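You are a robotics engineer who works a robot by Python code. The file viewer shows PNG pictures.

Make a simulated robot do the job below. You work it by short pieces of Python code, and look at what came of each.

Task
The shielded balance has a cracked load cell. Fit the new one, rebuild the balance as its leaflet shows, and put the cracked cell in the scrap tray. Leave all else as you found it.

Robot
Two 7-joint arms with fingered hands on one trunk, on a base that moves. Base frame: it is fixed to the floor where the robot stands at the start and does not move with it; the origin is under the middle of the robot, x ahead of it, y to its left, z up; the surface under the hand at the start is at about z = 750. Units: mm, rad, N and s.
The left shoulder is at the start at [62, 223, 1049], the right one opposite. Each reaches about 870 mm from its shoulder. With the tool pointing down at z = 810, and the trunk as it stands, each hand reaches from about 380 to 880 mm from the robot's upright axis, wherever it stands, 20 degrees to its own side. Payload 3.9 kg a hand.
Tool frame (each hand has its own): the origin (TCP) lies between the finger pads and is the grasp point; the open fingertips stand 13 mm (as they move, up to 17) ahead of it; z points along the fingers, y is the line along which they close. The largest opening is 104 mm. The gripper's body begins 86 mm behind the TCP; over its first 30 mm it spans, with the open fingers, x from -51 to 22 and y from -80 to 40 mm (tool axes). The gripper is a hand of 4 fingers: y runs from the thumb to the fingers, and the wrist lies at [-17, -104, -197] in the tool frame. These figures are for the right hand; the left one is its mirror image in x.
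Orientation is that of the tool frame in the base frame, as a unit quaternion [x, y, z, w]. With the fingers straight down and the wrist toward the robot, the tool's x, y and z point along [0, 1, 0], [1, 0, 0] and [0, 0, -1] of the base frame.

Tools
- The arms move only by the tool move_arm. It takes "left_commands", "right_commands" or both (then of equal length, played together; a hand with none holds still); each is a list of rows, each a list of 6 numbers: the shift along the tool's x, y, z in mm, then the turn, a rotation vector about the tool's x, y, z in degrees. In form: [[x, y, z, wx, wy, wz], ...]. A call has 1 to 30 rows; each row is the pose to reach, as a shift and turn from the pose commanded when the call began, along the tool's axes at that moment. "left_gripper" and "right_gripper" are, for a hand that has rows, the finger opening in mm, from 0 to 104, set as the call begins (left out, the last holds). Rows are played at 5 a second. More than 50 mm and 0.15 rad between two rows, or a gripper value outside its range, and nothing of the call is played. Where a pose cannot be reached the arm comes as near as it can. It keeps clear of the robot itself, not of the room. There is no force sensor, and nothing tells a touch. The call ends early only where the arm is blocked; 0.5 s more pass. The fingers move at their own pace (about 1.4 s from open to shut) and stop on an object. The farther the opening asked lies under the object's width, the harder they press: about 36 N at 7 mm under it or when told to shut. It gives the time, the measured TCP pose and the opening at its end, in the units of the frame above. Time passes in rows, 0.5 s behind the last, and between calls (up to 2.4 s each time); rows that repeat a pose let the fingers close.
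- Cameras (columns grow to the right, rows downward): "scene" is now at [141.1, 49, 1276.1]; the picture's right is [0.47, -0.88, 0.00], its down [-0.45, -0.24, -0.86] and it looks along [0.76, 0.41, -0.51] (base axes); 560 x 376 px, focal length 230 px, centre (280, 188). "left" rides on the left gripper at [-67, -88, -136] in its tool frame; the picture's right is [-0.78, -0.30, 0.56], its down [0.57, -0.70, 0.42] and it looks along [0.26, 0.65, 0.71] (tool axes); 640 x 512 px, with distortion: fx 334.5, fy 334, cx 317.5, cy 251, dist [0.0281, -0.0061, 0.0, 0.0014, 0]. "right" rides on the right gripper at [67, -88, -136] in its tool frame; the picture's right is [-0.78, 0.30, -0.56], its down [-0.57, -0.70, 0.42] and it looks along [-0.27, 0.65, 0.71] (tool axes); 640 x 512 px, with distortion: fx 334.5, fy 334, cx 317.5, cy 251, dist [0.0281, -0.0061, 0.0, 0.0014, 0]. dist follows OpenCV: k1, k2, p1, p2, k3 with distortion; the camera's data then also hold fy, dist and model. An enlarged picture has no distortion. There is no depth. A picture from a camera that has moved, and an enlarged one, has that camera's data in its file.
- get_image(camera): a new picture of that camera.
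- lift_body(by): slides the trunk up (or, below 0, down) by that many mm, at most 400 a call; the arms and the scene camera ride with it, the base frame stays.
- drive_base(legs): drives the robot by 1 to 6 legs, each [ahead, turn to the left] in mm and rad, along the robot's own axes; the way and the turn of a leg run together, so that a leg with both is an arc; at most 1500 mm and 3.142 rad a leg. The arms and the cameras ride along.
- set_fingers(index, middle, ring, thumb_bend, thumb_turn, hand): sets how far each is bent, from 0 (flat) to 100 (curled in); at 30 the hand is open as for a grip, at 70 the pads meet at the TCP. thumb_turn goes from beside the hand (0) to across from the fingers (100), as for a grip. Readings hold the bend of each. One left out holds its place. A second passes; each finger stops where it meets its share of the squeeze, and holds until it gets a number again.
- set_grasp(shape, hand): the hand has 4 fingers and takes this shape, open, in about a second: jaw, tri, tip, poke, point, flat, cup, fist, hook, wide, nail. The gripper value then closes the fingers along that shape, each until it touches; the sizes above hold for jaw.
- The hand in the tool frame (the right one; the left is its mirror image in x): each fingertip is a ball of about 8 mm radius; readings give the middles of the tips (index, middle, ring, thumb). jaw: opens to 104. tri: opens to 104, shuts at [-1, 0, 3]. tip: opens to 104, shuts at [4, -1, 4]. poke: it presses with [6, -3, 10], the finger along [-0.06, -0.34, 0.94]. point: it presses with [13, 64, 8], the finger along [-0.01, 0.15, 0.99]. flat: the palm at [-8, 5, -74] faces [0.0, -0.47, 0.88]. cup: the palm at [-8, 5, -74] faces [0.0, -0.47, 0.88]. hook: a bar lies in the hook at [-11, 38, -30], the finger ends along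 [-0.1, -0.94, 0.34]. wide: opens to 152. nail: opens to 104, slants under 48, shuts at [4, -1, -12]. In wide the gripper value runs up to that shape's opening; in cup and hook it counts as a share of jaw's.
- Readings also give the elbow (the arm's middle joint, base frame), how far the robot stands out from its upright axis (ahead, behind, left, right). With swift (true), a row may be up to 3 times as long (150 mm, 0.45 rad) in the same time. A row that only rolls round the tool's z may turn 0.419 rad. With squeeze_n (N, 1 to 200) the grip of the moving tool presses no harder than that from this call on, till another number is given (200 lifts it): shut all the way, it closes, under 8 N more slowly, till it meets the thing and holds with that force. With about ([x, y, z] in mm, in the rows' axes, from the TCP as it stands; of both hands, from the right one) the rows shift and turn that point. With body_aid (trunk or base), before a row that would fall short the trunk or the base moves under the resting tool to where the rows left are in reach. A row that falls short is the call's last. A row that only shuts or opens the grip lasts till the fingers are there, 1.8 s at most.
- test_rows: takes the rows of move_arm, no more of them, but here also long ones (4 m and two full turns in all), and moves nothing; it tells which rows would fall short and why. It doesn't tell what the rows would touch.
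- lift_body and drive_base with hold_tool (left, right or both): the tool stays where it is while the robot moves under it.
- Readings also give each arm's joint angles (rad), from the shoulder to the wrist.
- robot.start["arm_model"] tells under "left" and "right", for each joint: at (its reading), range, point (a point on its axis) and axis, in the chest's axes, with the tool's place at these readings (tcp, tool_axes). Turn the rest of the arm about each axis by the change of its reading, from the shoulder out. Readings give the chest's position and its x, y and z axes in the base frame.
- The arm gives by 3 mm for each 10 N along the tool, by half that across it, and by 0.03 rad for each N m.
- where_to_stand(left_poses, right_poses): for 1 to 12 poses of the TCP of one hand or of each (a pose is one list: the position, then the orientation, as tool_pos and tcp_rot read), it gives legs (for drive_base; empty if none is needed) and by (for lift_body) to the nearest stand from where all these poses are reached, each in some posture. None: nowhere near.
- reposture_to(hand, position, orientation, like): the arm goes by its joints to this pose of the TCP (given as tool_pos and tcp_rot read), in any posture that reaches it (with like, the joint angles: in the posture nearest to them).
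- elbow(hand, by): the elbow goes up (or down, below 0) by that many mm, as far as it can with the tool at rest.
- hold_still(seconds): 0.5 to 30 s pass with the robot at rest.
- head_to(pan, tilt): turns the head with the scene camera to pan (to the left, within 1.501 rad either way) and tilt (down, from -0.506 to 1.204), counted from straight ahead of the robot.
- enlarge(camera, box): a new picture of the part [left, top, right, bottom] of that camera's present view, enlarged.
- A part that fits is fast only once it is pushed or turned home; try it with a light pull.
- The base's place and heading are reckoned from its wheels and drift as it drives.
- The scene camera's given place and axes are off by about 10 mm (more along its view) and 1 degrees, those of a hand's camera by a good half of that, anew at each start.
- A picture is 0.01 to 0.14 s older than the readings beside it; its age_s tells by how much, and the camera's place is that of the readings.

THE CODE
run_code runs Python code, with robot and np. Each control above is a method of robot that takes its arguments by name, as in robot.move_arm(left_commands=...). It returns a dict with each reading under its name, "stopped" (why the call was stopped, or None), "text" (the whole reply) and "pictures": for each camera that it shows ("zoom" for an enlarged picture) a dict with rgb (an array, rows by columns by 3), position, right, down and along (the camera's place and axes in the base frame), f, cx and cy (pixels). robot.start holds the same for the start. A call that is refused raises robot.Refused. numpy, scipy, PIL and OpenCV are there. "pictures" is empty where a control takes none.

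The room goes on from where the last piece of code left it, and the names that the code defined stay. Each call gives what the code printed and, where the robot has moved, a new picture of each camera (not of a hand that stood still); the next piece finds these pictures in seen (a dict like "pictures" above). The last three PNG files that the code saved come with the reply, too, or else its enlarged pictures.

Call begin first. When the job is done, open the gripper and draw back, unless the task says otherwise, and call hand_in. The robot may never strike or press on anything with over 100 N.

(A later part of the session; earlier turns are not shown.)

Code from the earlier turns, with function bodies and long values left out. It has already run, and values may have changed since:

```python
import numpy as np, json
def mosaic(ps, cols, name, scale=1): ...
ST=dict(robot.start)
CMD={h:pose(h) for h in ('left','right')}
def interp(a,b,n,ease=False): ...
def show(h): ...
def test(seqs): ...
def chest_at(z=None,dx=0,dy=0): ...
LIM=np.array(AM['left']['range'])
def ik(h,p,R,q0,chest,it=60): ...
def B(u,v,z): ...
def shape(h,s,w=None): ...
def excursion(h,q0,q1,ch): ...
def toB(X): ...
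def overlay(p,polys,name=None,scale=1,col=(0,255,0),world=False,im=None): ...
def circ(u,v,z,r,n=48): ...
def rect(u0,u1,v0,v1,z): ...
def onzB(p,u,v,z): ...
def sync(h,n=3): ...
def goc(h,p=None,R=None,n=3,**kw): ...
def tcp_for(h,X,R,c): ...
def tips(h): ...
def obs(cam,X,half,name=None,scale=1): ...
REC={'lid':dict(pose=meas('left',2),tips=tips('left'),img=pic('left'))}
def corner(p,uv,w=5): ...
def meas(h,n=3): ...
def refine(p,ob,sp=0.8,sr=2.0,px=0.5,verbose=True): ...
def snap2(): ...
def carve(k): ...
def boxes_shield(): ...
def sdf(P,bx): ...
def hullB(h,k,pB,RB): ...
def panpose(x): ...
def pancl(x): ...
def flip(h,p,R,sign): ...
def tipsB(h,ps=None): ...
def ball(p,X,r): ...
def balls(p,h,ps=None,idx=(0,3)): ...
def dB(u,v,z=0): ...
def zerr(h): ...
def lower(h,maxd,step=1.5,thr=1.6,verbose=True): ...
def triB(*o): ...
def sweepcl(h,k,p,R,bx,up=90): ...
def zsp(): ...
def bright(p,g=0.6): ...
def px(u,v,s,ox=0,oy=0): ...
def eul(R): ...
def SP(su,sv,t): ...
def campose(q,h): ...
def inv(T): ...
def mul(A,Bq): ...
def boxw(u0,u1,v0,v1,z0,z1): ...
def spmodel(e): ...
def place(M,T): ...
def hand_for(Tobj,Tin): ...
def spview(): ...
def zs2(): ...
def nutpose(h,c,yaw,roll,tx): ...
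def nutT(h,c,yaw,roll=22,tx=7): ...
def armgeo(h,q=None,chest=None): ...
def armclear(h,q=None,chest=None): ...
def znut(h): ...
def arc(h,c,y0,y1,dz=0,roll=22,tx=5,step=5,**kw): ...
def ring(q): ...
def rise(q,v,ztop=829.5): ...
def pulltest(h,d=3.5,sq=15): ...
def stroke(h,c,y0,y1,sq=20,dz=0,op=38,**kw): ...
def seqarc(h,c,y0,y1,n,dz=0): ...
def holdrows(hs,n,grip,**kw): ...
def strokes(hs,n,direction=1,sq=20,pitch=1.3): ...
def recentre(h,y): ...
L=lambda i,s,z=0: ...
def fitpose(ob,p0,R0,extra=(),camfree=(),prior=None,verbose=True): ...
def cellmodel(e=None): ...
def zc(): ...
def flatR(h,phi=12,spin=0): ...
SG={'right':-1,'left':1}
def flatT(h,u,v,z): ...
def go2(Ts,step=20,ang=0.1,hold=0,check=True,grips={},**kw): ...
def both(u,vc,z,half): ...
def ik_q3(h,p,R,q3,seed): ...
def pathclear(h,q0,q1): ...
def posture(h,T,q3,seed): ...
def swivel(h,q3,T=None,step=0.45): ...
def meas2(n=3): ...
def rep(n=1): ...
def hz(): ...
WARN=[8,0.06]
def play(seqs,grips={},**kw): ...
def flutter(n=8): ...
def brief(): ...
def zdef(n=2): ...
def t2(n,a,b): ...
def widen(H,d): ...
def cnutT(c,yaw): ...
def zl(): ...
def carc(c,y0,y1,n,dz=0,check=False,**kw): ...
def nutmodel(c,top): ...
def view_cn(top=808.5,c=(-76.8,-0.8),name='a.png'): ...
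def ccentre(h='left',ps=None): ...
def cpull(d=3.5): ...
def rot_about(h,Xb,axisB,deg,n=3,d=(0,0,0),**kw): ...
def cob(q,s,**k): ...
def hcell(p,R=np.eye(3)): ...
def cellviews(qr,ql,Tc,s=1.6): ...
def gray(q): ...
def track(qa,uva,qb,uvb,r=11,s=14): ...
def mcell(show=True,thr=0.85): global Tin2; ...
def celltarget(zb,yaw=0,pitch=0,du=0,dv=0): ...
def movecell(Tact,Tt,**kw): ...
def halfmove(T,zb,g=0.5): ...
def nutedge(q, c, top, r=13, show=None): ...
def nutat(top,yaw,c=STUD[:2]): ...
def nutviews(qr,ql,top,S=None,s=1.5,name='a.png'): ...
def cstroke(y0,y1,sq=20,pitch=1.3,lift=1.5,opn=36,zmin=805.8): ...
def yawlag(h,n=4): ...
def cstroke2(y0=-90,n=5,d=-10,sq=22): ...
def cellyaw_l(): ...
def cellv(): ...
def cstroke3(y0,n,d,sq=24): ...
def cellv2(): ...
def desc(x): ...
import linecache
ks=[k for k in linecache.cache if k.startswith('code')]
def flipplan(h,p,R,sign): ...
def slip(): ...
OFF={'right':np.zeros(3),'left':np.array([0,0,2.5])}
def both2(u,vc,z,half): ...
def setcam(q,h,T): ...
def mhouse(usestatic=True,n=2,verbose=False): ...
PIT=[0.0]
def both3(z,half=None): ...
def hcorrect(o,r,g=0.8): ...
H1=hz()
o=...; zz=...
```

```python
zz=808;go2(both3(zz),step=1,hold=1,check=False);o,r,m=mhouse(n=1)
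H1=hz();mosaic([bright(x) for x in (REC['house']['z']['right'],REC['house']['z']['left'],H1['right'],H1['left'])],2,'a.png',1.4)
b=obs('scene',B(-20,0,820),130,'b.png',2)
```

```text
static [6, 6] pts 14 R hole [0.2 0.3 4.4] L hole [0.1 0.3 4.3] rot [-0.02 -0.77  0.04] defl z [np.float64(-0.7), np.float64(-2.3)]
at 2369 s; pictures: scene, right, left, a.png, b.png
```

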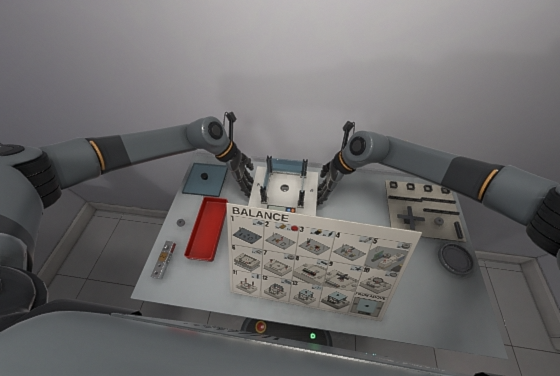

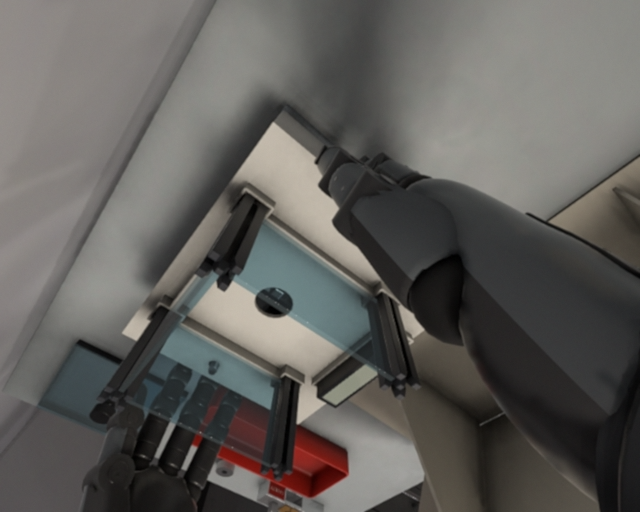

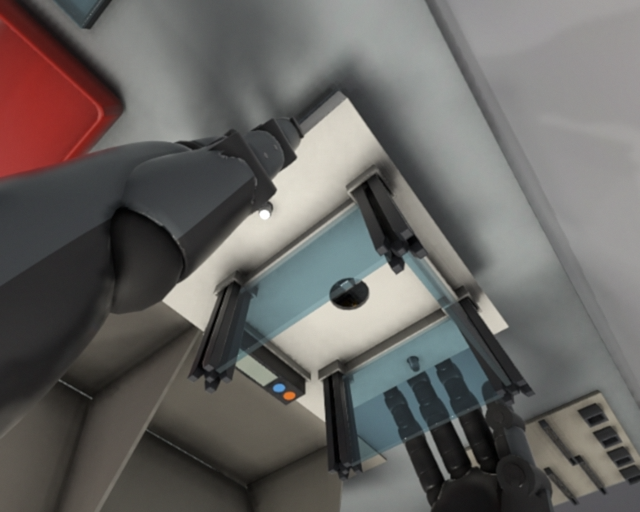

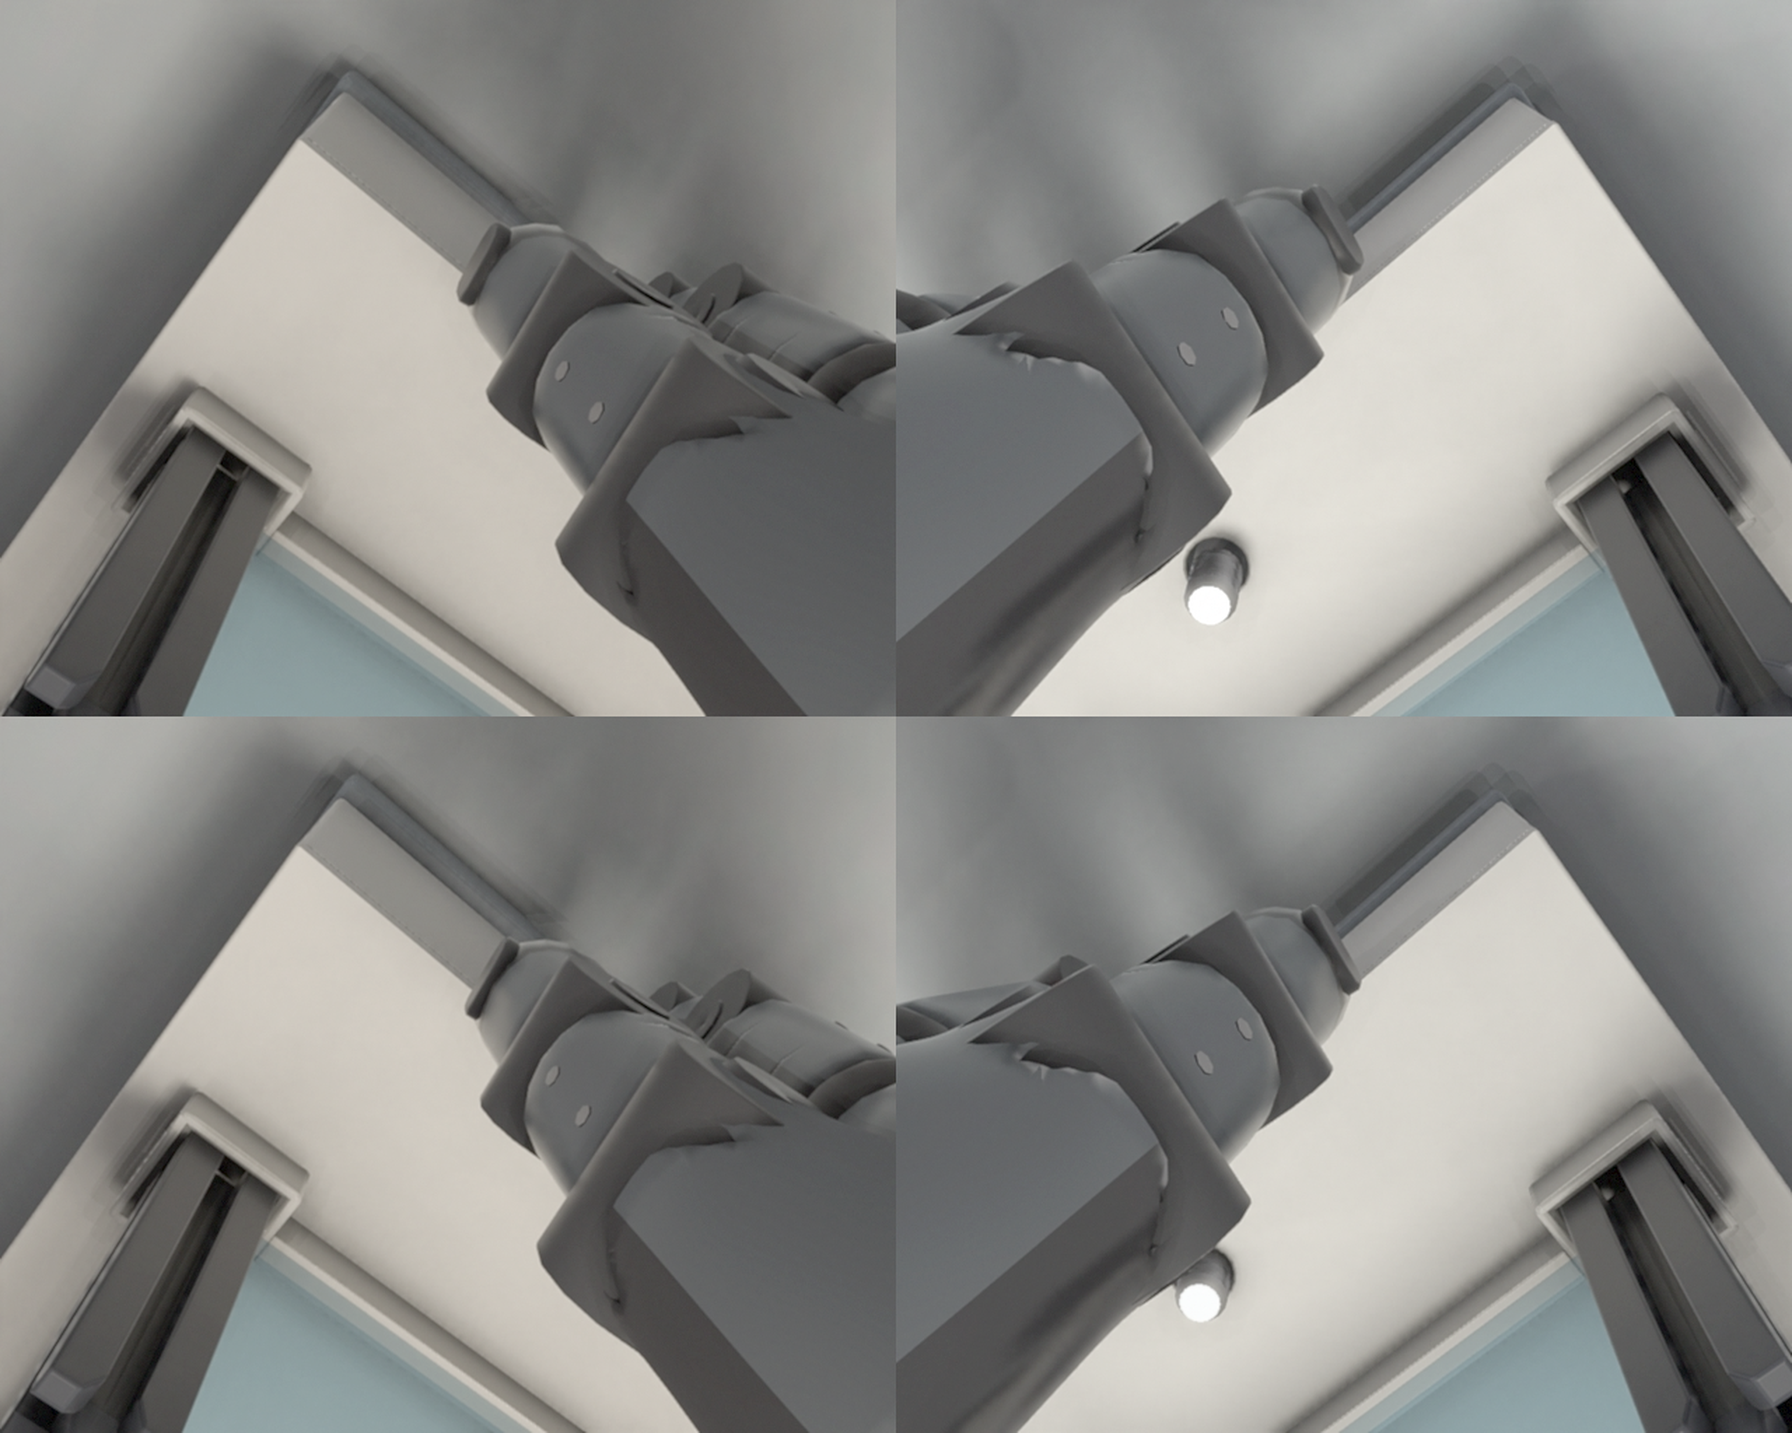

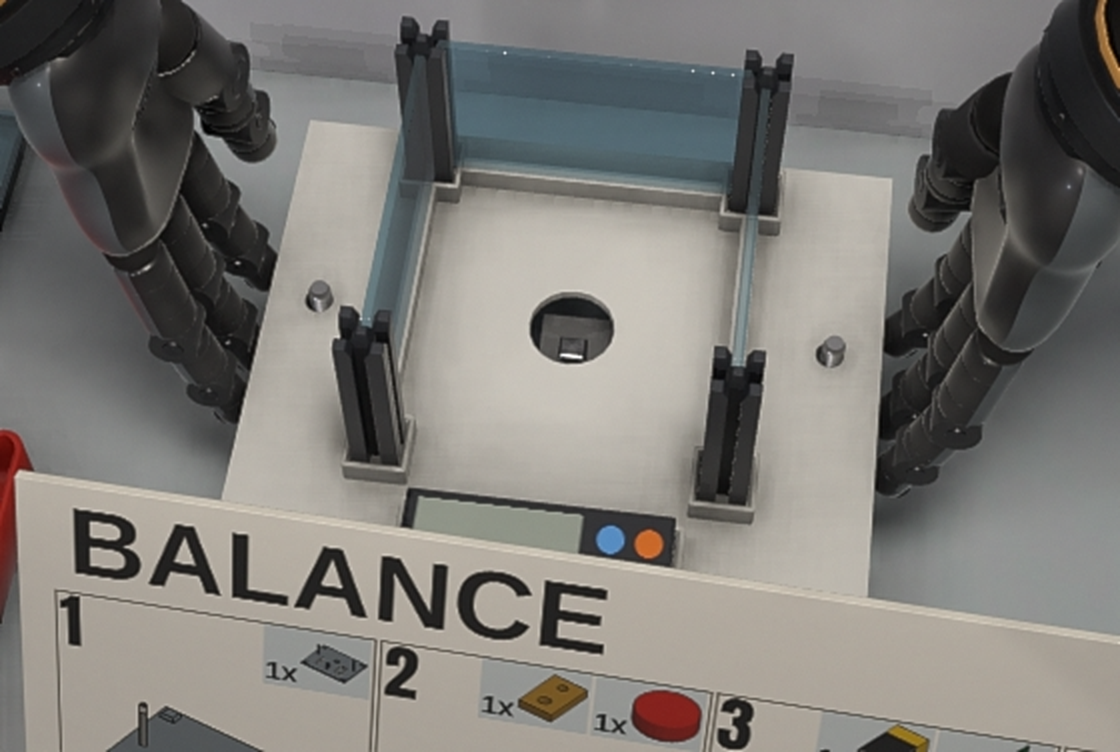

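```python
for half in (101,105,109):
    go2(both3(809,half),step=1.2,hold=1,check=False)
    try: o,r,m=mhouse(n=1)
    except Exception as ex: print(ex)
go2(both3(809,120),step=2,hold=1,check=False);WARN[:]=[8,0.06];rep(1)
H1=hz();mosaic([bright(x) for x in (H1['right'],H1['left'])],2,'a.png',1.4)
b=obs('scene',B(-20,0,820),130,'b.png',2)
```

```text
static [6, 5] pts 14 R hole [0.5 0.2 2.8] L hole [-0.3  0.2  1.2] rot [-0.5  -0.06  0.25] defl z [np.float64(-1.0), np.float64(-4.5)]
static [6, 6] pts 14 R hole [ 0.2 -0.3  1.7] L hole [-0.3 -0.3  1.3] rot [-0.12  0.52  0.14] defl z [np.float64(-2.5), np.float64(-4.4)]
static [6, 6] pts 14 R hole [-0.4  0.   1.9] L hole [-0.5  0.   1. ] rot [-0.3  -0.31  0.03] defl z [np.float64(-1.2), np.float64(-4.0)]
right tips [[15.5, -123.2, 810.3], [-13.4, -119.9, 800.3], [-40.1, -122.8, 810.2]] defl [-2.65 -0.26  1.3 ] [ 0.14 -0.04  0.2 ] [0.0, 0.0, 0.0]
left tips [[13.8, 123.3, 810.1], [-13.1, 122.0, 797.8], [-40.8, 125.5, 807.3]] defl [ 0.11  0.08 -1.01] [-0.23  0.22 -0.1 ] [1.0, 0.0, 0.0]
at 2379 s; pictures: scene, right, left, a.png, b.png
```

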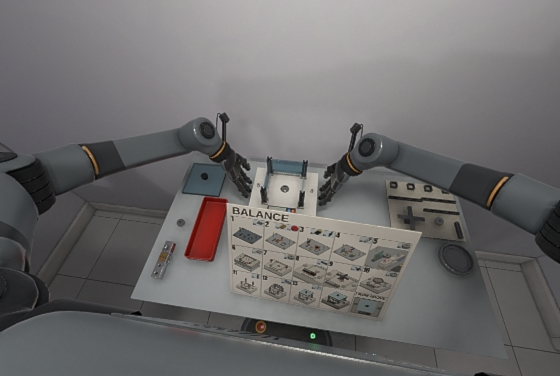

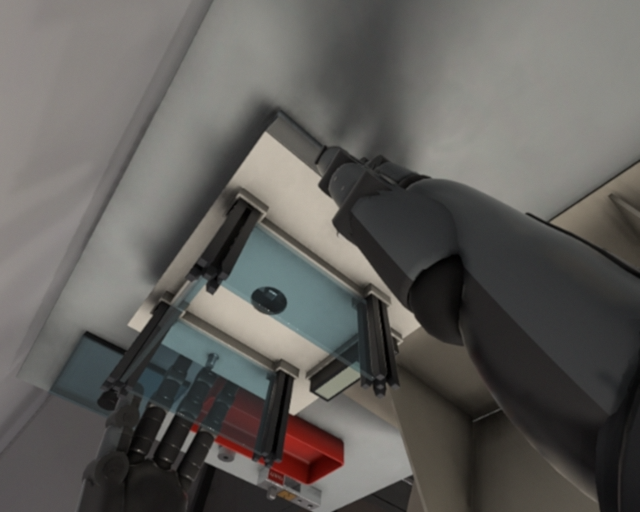

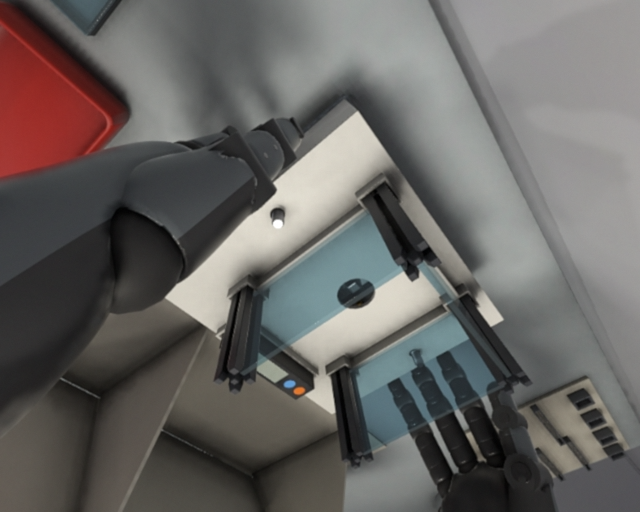

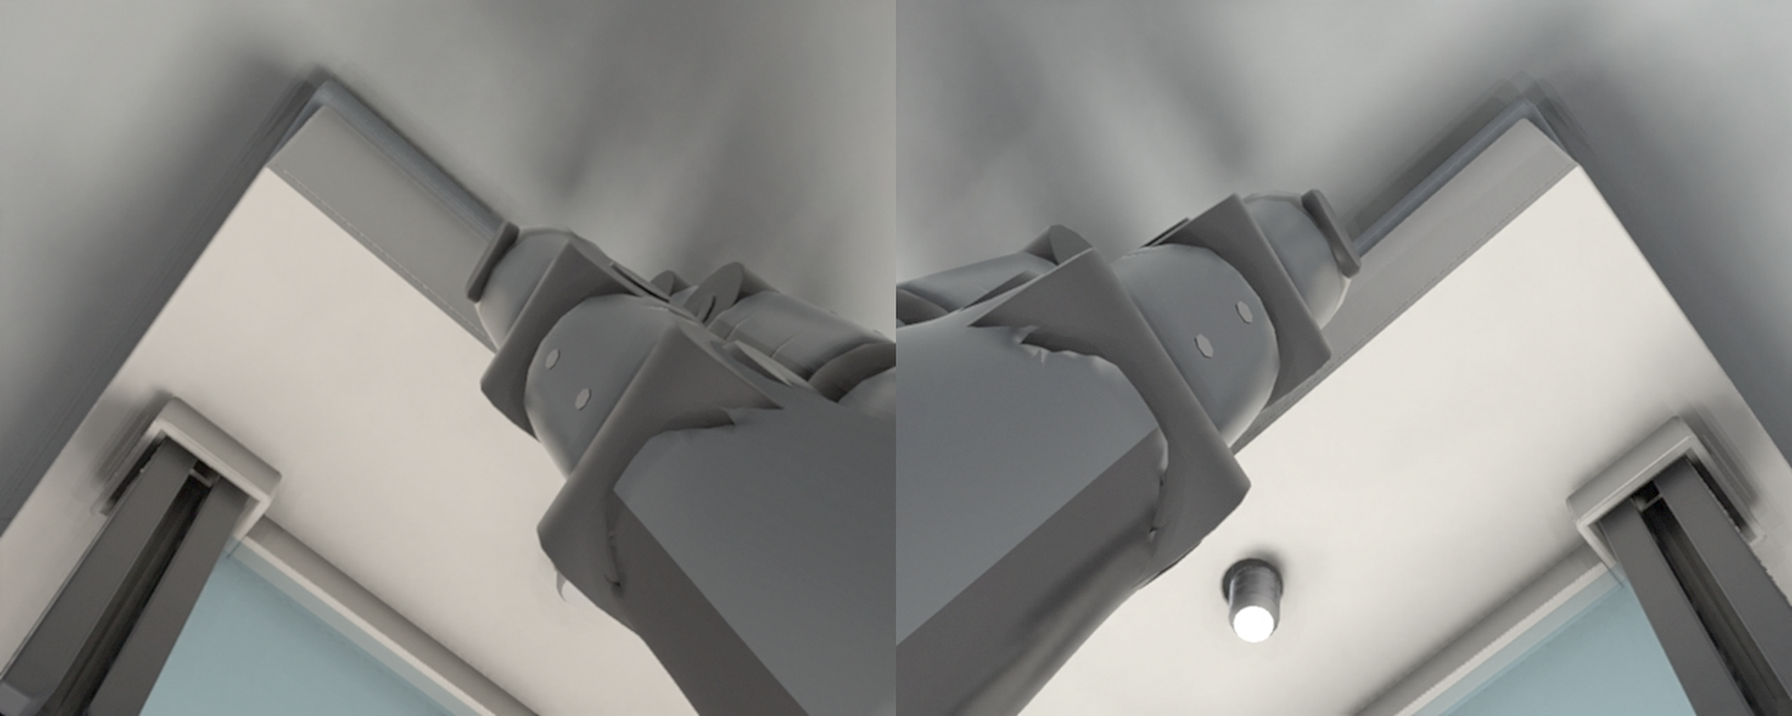

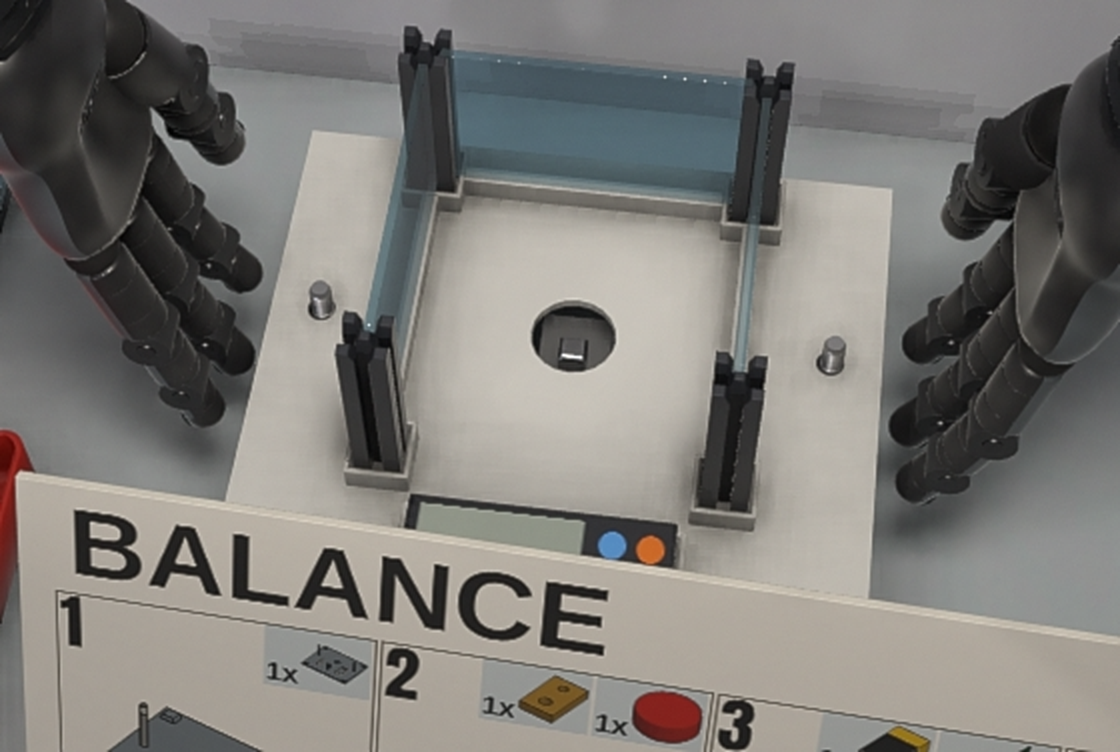

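```python
for h in SG: OFF[h][:]=0
PIT[0]=0;CMD.update(meas2(2))
go2(both(-12,0,815,135),step=5);go2(both(-12,0,880,145),step=12);go2(both(-20,0,990,190));brief()
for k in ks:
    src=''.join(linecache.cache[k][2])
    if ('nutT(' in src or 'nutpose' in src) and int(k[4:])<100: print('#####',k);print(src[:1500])
```

```text
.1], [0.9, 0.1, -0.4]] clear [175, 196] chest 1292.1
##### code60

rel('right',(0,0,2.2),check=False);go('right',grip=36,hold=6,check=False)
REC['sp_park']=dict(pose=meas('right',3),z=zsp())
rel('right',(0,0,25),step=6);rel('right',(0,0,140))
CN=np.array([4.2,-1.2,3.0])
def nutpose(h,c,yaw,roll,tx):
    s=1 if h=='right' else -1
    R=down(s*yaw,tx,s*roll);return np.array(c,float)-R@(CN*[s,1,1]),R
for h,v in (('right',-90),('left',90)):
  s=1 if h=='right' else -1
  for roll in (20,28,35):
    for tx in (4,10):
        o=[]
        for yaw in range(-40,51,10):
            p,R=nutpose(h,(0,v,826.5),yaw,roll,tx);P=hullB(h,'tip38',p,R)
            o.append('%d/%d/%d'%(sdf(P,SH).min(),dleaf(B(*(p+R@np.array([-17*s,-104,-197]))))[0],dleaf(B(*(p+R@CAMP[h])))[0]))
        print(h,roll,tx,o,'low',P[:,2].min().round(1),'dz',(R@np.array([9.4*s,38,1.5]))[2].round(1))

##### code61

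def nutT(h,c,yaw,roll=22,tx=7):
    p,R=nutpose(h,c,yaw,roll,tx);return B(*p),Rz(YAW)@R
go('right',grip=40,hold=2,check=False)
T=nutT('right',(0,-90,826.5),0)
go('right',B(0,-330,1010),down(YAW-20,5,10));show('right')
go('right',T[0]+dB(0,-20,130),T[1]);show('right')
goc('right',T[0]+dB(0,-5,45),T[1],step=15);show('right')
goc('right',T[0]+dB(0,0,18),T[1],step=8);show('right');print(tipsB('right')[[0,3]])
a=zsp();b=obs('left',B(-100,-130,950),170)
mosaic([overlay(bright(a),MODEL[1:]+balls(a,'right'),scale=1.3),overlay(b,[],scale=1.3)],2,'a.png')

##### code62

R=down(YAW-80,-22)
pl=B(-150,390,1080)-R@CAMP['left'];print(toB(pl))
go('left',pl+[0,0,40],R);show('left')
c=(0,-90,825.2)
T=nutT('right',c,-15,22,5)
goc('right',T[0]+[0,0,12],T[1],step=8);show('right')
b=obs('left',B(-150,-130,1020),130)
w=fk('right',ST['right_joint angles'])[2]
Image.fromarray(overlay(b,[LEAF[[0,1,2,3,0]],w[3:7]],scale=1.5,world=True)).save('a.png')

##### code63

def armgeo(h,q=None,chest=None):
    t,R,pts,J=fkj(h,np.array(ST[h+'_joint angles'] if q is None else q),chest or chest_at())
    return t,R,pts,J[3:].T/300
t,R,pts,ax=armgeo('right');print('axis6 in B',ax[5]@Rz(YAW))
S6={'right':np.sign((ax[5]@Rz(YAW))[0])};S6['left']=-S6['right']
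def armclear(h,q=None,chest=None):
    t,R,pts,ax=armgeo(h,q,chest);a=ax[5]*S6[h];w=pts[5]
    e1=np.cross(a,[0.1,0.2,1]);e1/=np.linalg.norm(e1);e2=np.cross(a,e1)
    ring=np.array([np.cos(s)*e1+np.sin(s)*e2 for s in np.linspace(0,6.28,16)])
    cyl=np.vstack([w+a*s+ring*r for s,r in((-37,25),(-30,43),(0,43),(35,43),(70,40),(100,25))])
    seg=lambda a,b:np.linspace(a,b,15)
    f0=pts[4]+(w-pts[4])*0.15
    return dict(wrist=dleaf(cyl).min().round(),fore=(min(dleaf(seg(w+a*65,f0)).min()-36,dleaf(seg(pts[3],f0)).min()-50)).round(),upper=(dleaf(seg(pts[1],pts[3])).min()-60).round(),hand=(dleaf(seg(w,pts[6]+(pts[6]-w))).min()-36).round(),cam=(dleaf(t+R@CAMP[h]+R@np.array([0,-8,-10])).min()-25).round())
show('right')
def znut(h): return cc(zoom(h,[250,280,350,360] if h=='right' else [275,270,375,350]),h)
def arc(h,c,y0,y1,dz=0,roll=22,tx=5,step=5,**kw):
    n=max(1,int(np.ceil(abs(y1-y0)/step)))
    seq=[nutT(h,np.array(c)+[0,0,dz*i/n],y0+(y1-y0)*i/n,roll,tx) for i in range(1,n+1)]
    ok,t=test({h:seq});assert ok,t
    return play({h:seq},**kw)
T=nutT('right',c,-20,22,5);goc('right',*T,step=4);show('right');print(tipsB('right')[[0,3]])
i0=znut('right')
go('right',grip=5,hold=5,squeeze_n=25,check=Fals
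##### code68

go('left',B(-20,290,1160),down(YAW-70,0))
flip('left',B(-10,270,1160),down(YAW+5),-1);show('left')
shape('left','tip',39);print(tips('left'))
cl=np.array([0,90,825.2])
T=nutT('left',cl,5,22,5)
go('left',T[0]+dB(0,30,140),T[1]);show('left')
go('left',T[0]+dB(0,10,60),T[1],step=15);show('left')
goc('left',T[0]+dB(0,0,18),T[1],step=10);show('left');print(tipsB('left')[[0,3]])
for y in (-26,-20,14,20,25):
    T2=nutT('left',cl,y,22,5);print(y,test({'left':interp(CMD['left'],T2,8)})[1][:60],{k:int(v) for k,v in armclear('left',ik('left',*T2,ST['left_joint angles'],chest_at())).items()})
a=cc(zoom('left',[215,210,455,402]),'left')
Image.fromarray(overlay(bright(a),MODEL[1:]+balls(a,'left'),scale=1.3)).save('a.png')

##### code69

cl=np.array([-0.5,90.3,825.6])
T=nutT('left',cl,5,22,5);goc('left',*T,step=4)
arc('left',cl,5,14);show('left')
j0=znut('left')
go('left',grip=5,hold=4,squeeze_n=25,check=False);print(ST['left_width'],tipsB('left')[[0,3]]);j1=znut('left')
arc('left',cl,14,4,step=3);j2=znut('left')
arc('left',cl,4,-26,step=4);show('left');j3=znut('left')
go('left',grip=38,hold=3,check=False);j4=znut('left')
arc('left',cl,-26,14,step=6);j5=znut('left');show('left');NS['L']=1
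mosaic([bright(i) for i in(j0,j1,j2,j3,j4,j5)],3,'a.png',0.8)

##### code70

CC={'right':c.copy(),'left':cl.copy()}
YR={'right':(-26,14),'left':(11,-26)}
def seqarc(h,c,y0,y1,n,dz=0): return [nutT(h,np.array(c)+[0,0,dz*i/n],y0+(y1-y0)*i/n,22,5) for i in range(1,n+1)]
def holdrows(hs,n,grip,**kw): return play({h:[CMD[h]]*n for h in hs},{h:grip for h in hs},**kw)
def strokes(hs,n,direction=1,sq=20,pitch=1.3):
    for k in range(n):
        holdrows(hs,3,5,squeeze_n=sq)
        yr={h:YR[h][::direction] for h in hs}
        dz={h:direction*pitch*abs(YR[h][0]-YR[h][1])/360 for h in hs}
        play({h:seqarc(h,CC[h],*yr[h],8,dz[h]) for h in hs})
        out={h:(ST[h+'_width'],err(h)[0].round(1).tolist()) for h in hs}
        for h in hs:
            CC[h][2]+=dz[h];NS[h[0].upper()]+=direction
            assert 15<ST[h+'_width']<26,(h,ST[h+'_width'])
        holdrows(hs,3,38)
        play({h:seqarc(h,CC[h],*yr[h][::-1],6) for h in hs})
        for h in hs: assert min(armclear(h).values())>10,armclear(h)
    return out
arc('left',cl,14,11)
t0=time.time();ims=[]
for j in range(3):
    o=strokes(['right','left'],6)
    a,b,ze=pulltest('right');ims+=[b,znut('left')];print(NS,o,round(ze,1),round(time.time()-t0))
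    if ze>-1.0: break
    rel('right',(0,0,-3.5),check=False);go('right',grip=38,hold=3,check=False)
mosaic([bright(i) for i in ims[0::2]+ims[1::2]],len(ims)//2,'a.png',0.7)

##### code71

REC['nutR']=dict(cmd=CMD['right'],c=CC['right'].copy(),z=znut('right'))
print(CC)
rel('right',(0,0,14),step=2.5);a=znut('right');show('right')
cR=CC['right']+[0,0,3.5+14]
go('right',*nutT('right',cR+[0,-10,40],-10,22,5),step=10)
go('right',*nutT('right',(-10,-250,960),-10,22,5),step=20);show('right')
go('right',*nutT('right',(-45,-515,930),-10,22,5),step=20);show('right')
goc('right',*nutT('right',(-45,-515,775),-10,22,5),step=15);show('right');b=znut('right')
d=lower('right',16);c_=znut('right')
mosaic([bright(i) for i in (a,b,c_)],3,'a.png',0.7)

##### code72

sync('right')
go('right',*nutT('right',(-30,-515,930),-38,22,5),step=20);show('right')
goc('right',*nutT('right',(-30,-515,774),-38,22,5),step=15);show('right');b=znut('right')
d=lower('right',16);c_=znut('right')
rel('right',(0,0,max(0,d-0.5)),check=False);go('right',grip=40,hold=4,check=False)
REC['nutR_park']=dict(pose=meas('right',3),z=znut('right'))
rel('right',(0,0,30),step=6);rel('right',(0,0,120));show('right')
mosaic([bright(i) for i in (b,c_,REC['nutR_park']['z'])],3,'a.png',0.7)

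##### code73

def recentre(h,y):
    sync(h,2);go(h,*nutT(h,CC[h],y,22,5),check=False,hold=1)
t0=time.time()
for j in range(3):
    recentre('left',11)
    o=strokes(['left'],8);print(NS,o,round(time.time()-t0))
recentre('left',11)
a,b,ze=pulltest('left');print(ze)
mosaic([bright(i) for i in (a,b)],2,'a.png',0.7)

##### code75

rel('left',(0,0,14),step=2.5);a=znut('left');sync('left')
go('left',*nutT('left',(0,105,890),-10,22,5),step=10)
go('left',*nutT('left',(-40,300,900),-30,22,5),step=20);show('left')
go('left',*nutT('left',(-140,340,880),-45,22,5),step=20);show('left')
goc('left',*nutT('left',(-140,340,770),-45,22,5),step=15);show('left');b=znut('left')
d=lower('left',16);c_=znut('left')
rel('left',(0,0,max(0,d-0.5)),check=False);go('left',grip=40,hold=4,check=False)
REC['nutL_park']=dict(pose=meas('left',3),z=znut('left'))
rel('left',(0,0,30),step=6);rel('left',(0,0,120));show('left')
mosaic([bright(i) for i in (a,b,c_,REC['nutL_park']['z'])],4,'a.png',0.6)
at 2384 s; pictures: scene, right, left
```

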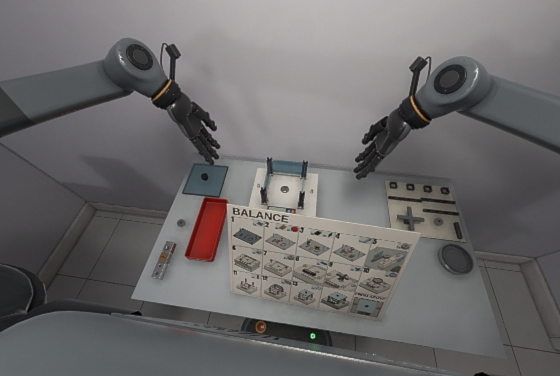

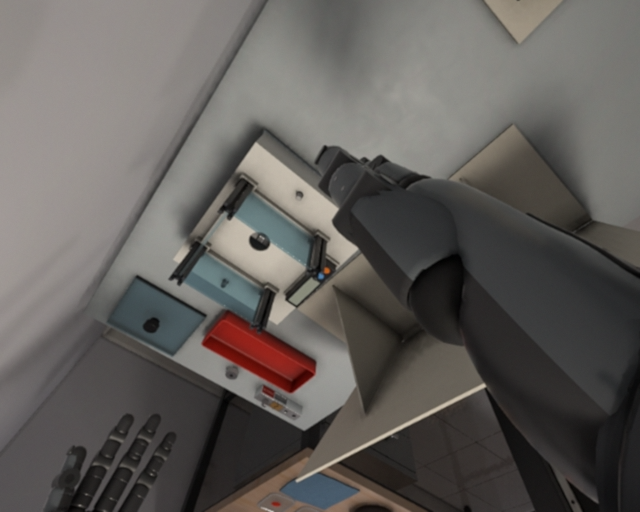

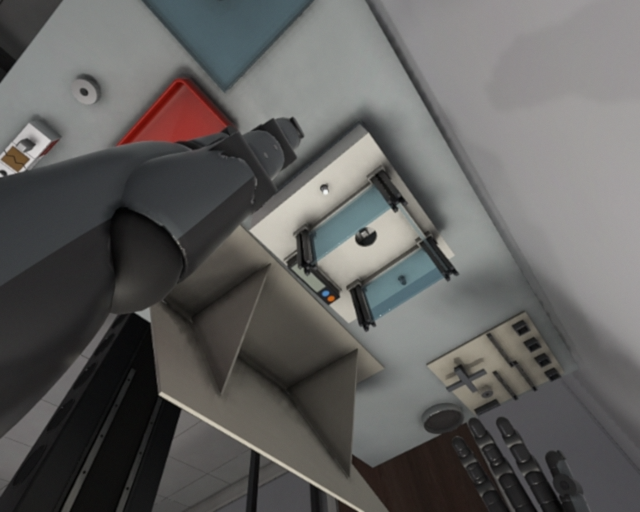

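```python
def checkpath(h,path,n=10):
    q=np.array(ST[h+'_joint angles']);ch=chest_at();T0=CMD[h];ok=True
    for T in path:
        cl=[]
        for S in interp(T0,T,n):
            q2=ik(h,S[0],S[1],q,ch)
            if q2 is None: print('ik fail');ok=False;break
            q=q2;cl.append(min(armclear(h,q,ch).values()))
        print(h,toB(T[0]).round(),q.round(2),min(cl) if cl else None);T0=T
    return ok
for h in SG:
    sync(h,1);shape(h,'tip',40)
PR=[nutT('right',(-20,-380,1030),-38,22,5),nutT('right',(-30,-515,930),-38,22,5),nutT('right',(-30,-515,800),-38,22,5)]
PL=[nutT('left',(-40,290,1000),-45,22,5),nutT('left',(-140,340,880),-45,22,5),nutT('left',(-140,340,795),-45,22,5)]
checkpath('right',PR);checkpath('left',PL)
print(desc(REC['nutR_park']),desc(REC['nutL_park']))
```

```text
right [ -22. -385. 1031.] [ 0.98  1.78 -1.25  2.02 -2.02  0.73 -1.54] 155.0
right [ -32. -520.  931.] [ 0.79  1.74 -1.44  1.63 -1.72  0.26 -2.02] 157.0
right [ -32. -520.  801.] [ 0.64  1.41 -1.42  1.32 -2.05  0.14 -1.76] 162.0
left [ -43.  294. 1001.] [ 0.79  1.84 -1.15  2.08 -2.17  0.72 -1.31] 188.0
left [-143.  344.  881.] [ 0.52  1.84 -1.3   2.13 -2.83  0.55 -0.77] 146.0
ik fail
left [-143.  344.  796.] [ 0.52  1.84 -1.3   2.13 -2.83  0.55 -0.77] None
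{'pose': ('T', [-32.7, -521.1, 768.5]), 'z': 'IMG'} {'pose': ('T', [-144.3, 341.5, 761.9]), 'z': 'IMG'}
at 2392 s; pictures: scene, right, left
```

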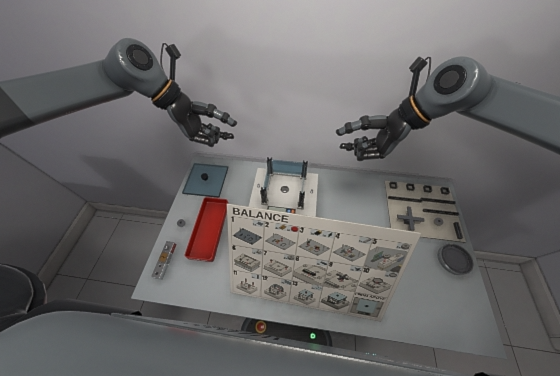

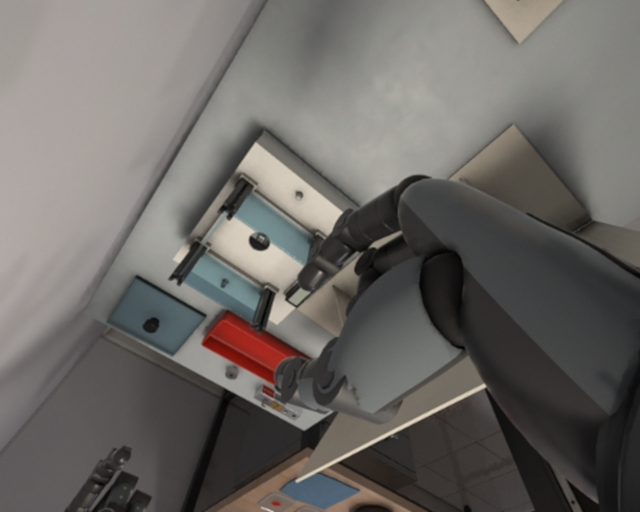

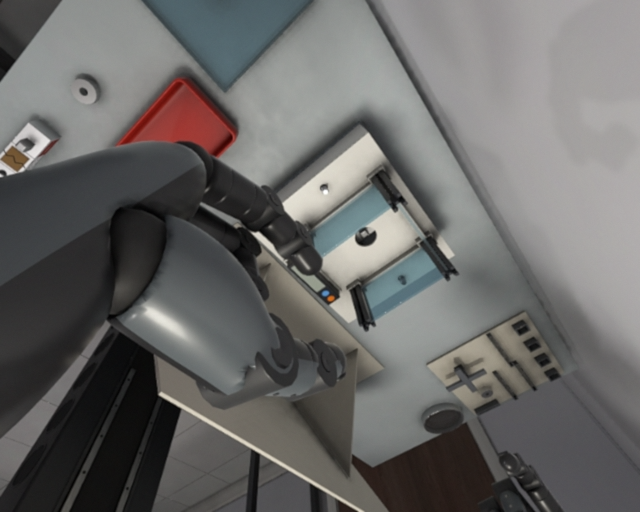

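```python
for y in (-55,-65):
    print('yaw',y)
    checkpath('right',[nutT('right',(-20,-380,1030),y,22,5),nutT('right',(-30,-515,900),y,22,5),nutT('right',(-30,-515,765),y,22,5)])
    checkpath('left',[nutT('left',(-40,290,1000),y-5,22,5),nutT('left',(-140,340,880),y-5,22,5),nutT('left',(-140,340,760),y-5,22,5)])
print(LIM)
```

```text
yaw -55
right [ -23. -384. 1031.] [ 1.09  1.71 -1.3   2.09 -2.18  1.   -1.12] 142.0
right [ -33. -519.  901.] [ 0.86  1.65 -1.46  1.71 -2.33  0.53 -1.16] 140.0
right [ -33. -519.  766.] [ 0.68  1.31 -1.44  1.38 -2.66  0.45 -0.9 ] 141.0
left [ -44.  294. 1001.] [ 0.87  1.77 -1.18  2.13 -2.27  0.99 -0.99] 177.0
left [-144.  344.  881.] [ 0.59  1.79 -1.35  2.18 -2.78  0.8  -0.6 ] 135.0
ik fail
left [-144.  344.  761.] [ 0.58  1.75 -1.36  2.15 -2.81  0.8  -0.58] 134.0
yaw -65
right [ -24. -383. 1031.] [ 1.15  1.65 -1.34  2.09 -2.21  1.17 -0.93] 136.0
right [ -34. -518.  901.] [ 0.91  1.63 -1.49  1.75 -2.39  0.7  -0.94] 130.0
right [ -34. -518.  766.] [ 0.74  1.28 -1.51  1.42 -2.67  0.6  -0.71] 121.0
left [ -44.  293. 1001.] [ 0.92  1.71 -1.21  2.13 -2.28  1.16 -0.82] 166.0
left [-144.  343.  881.] [ 0.65  1.74 -1.38  2.18 -2.72  0.96 -0.49] 132.0
ik fail
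left [-144.  343.  761.] [ 0.6   1.6  -1.41  2.07 -2.83  0.96 -0.42] 128.0
[[-1.15  2.97]
 [-0.4   2.57]
 [-2.57  2.57]
 [ 0.03  2.51]
 [-2.86  2.86]
 [-2.01  2.01]
 [-3.    3.  ]]
at 2392 s; pictures: none, as the robot has not moved
```

```python
YP={'right':-45,'left':-45}
go2({'right':nutT('right',(-20,-380,1030),-45,22,5),'left':nutT('left',(-40,290,1000),-45,22,5)},step=25);show('right');show('left')
for h,X,z in (('right',(-30,-515),765),('left',(-140,340),760)):
    A=nutT(h,(*X,890),-45,22,5);Bq=nutT(h,(*X,z),-45,22,5)
    print(h,test({h:interp(CMD[h],A,15)+interp(A,Bq,10)})[1][:420])
```

```text
right tcp [ 726.8  111.8 1029.6] err [-0.68  1.03 -1.5 ] [-0.06 -0.3   0.18] w 39.6 q [ 0.99  1.75 -1.23  2.06 -2.13  0.84 -1.34] elbow [366.4, -103.8, 1358.1] {'wrist': 170, 'fore': 238, 'upper': 331, 'hand': 147, 'cam': 193} chest [172.3, 377.6, 1292.2]
left tcp [632.3 784.  999.1] err [ 1.12  0.87 -2.  ] [ 0.05 -0.13  0.35] w 39.8 q [ 0.76  1.83 -1.12  2.07 -2.18  0.73 -1.3 ] elbow [243.1, 888.4, 1366.0] {'wrist': 202, 'fore': 270, 'upper': 340, 'hand': 195, 'cam': 188} chest [172.3, 377.6, 1292.2]
right every row is in reach
right fingertips at the last pose, as now bent (base frame): [[762.0, -33.0, 762.0], [717.0, -45.0, 803.0], [701.0, -59.0, 804.0], [712.0, -5.0, 764.0]]
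left every row is in reach
left fingertips at the last pose, as now bent (base frame): [[550.0, 838.0, 757.0], [505.0, 840.0, 799.0], [486.0, 850.0, 799.0], [509.0, 799.0, 760.0]]
at 2395 s; pictures: scene, right, left
```

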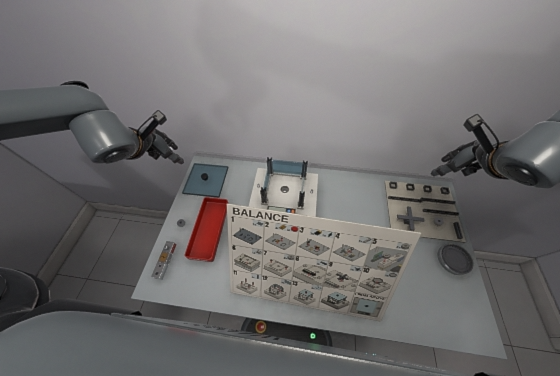

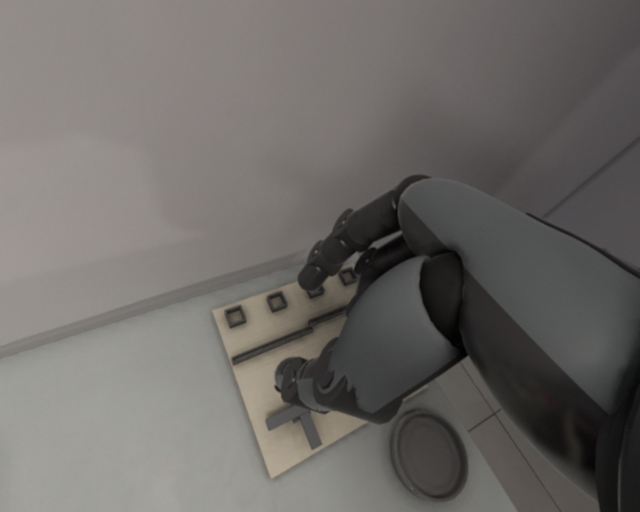

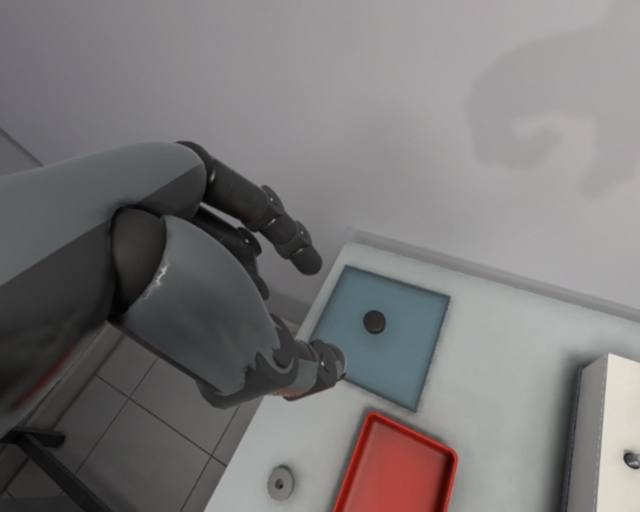

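```python
YP={'right':-38,'left':-45}
NP={'right':np.array([-30,-515.]),'left':np.array([-140,340.])};NZ={'right':769.,'left':765.}
OBS=[(-82,1,-457,-373,755,790),(-270,-48,188,277,750,786),(-326,-213,322,354,750,773),(-243,-229,331,345,750,788),(-197,-103,-587,-493,750,770)]
for h in SG:
    p,R=nutpose(h,(*NP[h],NZ[h]-3.5),YP[h],22,5);print(h,sdf(hullB(h,'tip38',p,R),OBS).min(0).round())
go2({h:nutT(h,(*NP[h],890),YP[h],22,5) for h in SG},step=22)
go2({h:nutT(h,(*NP[h],NZ[h]+25),YP[h],22,5) for h in SG},step=14);CMD.update(meas2(2))
go2({h:nutT(h,(*NP[h],NZ[h]+20),YP[h],22,5) for h in SG},step=5,hold=1);show('right');show('left')
ims=[]
for h in SG:
    q=obs(h,B(*NP[h],NZ[h]-5),32);c=nutedge(q,NP[h],NZ[h]);print(h,c);NP[h]=c
    ims.append(overlay(bright(q),nutmodel(c,NZ[h]),scale=1.4))
mosaic(ims,2,'a.png')
```

```text
right [ 34. 679. 827. 839.  30.]
left [691.  35.  30.  34. 805.]
right tcp [732.7 -22.3 790. ] err [-0.63  2.42 -0.1 ] [0.23 0.16 0.13] w 39.7 q [ 0.73  1.39 -1.54  1.3  -2.12  0.12 -1.64] elbow [410.3, -90.3, 1250.0] {'wrist': 184, 'fore': 240, 'upper': 293, 'hand': 199, 'cam': 170} chest [171.7, 377.3, 1288.3]
left tcp [527.3 820.  783.8] err [ 1.11 -1.56 -2.3 ] [ 0.03 -0.17 -0.24] w 39.8 q [-0.22  1.4  -0.54  1.85 -2.86  0.54 -1.14] elbow [178.6, 890.5, 1223.0] {'wrist': 188, 'fore': 227, 'upper': 348, 'hand': 203, 'cam': 144} chest [171.7, 377.3, 1288.3]
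right [ -30. -516.]
left [-144.    342.75]
at 2401 s; pictures: scene, right, left, a.png
```

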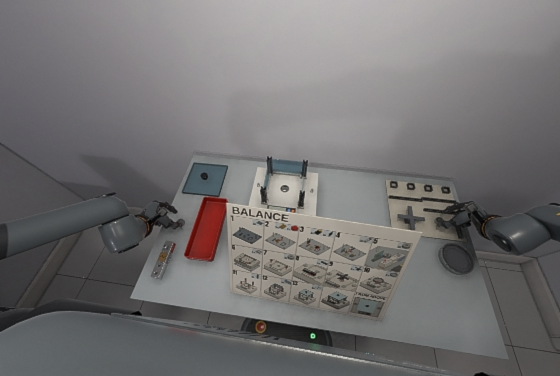

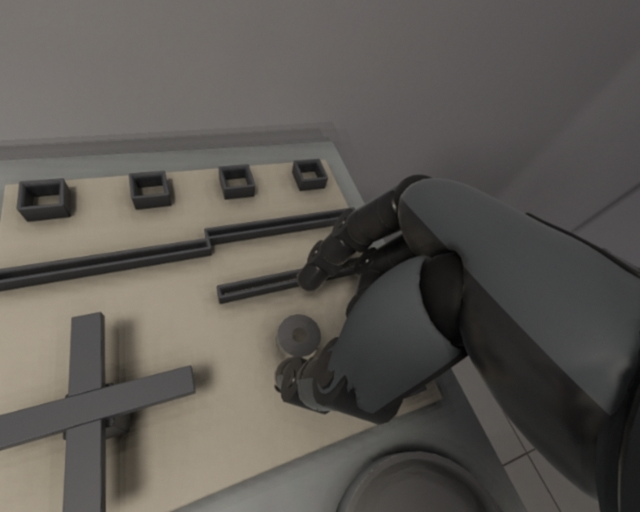

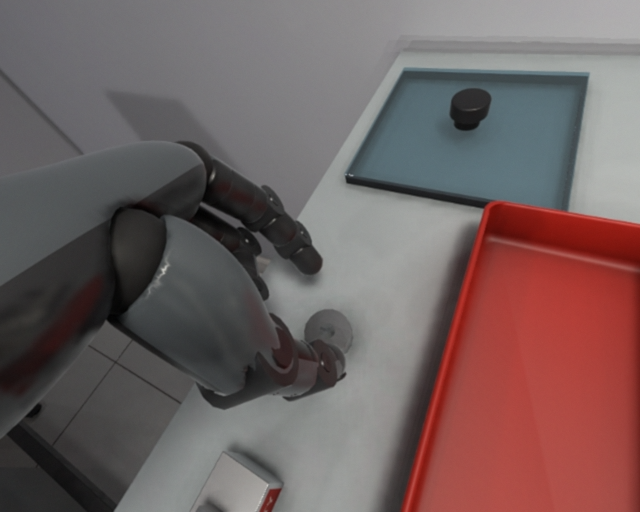

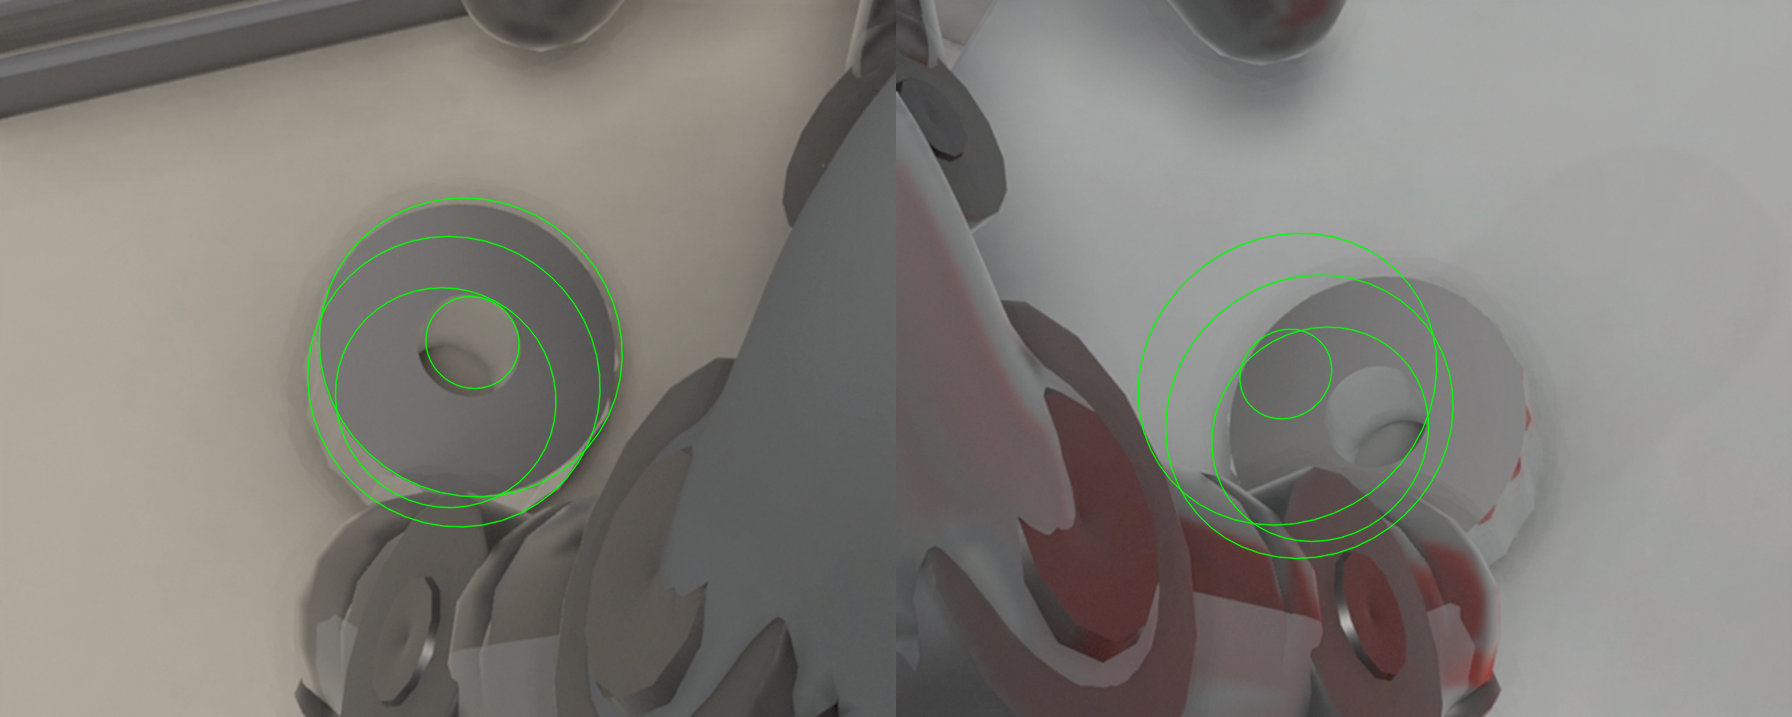

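```python
NP['left']=onzB(q,*px(482,416,1.4),NZ['left'])[:2];NP['right']=NP['right']+[-0.4,0.3];print(NP)
go2({h:nutT(h,(*NP[h],NZ[h]+10),YP[h],22,5) for h in SG},step=4,hold=1);CMD.update(meas2(3))
ims=[]
for h in SG:
    q=obs(h,B(*NP[h],NZ[h]-5),32);Q_=q
    ims.append(overlay(bright(q),nutmodel(NP[h],NZ[h]),scale=1.4));globals()['q_'+h]=q
mosaic(ims,2,'a.png');show('right');show('left')
```

```text
{'right': array([ -30.4, -515.7]), 'left': array([-144.42,  333.66])}
right tcp [733.1 -25.4 778.7] err [0.03 0.2  0.18] [0.06 0.03 0.01] w 39.7 q [ 0.73  1.35 -1.56  1.26 -2.12  0.09 -1.64] elbow [415.4, -86.2, 1243.1] {'wrist': 187, 'fore': 239, 'upper': 288, 'hand': 201, 'cam': 175} chest [171.5, 377.2, 1288.6]
left tcp [524.5 814.  774.8] err [ 0.51  1.28 -0.66] [ 0.06 -0.15 -0.03] w 39.8 q [-0.29  1.31 -0.46  1.83 -2.87  0.55 -1.24] elbow [165.7, 876.4, 1202.3] {'wrist': 180, 'fore': 225, 'upper': 350, 'hand': 195, 'cam': 138} chest [171.5, 377.2, 1288.6]
at 2403 s; pictures: scene, right, left, a.png
```

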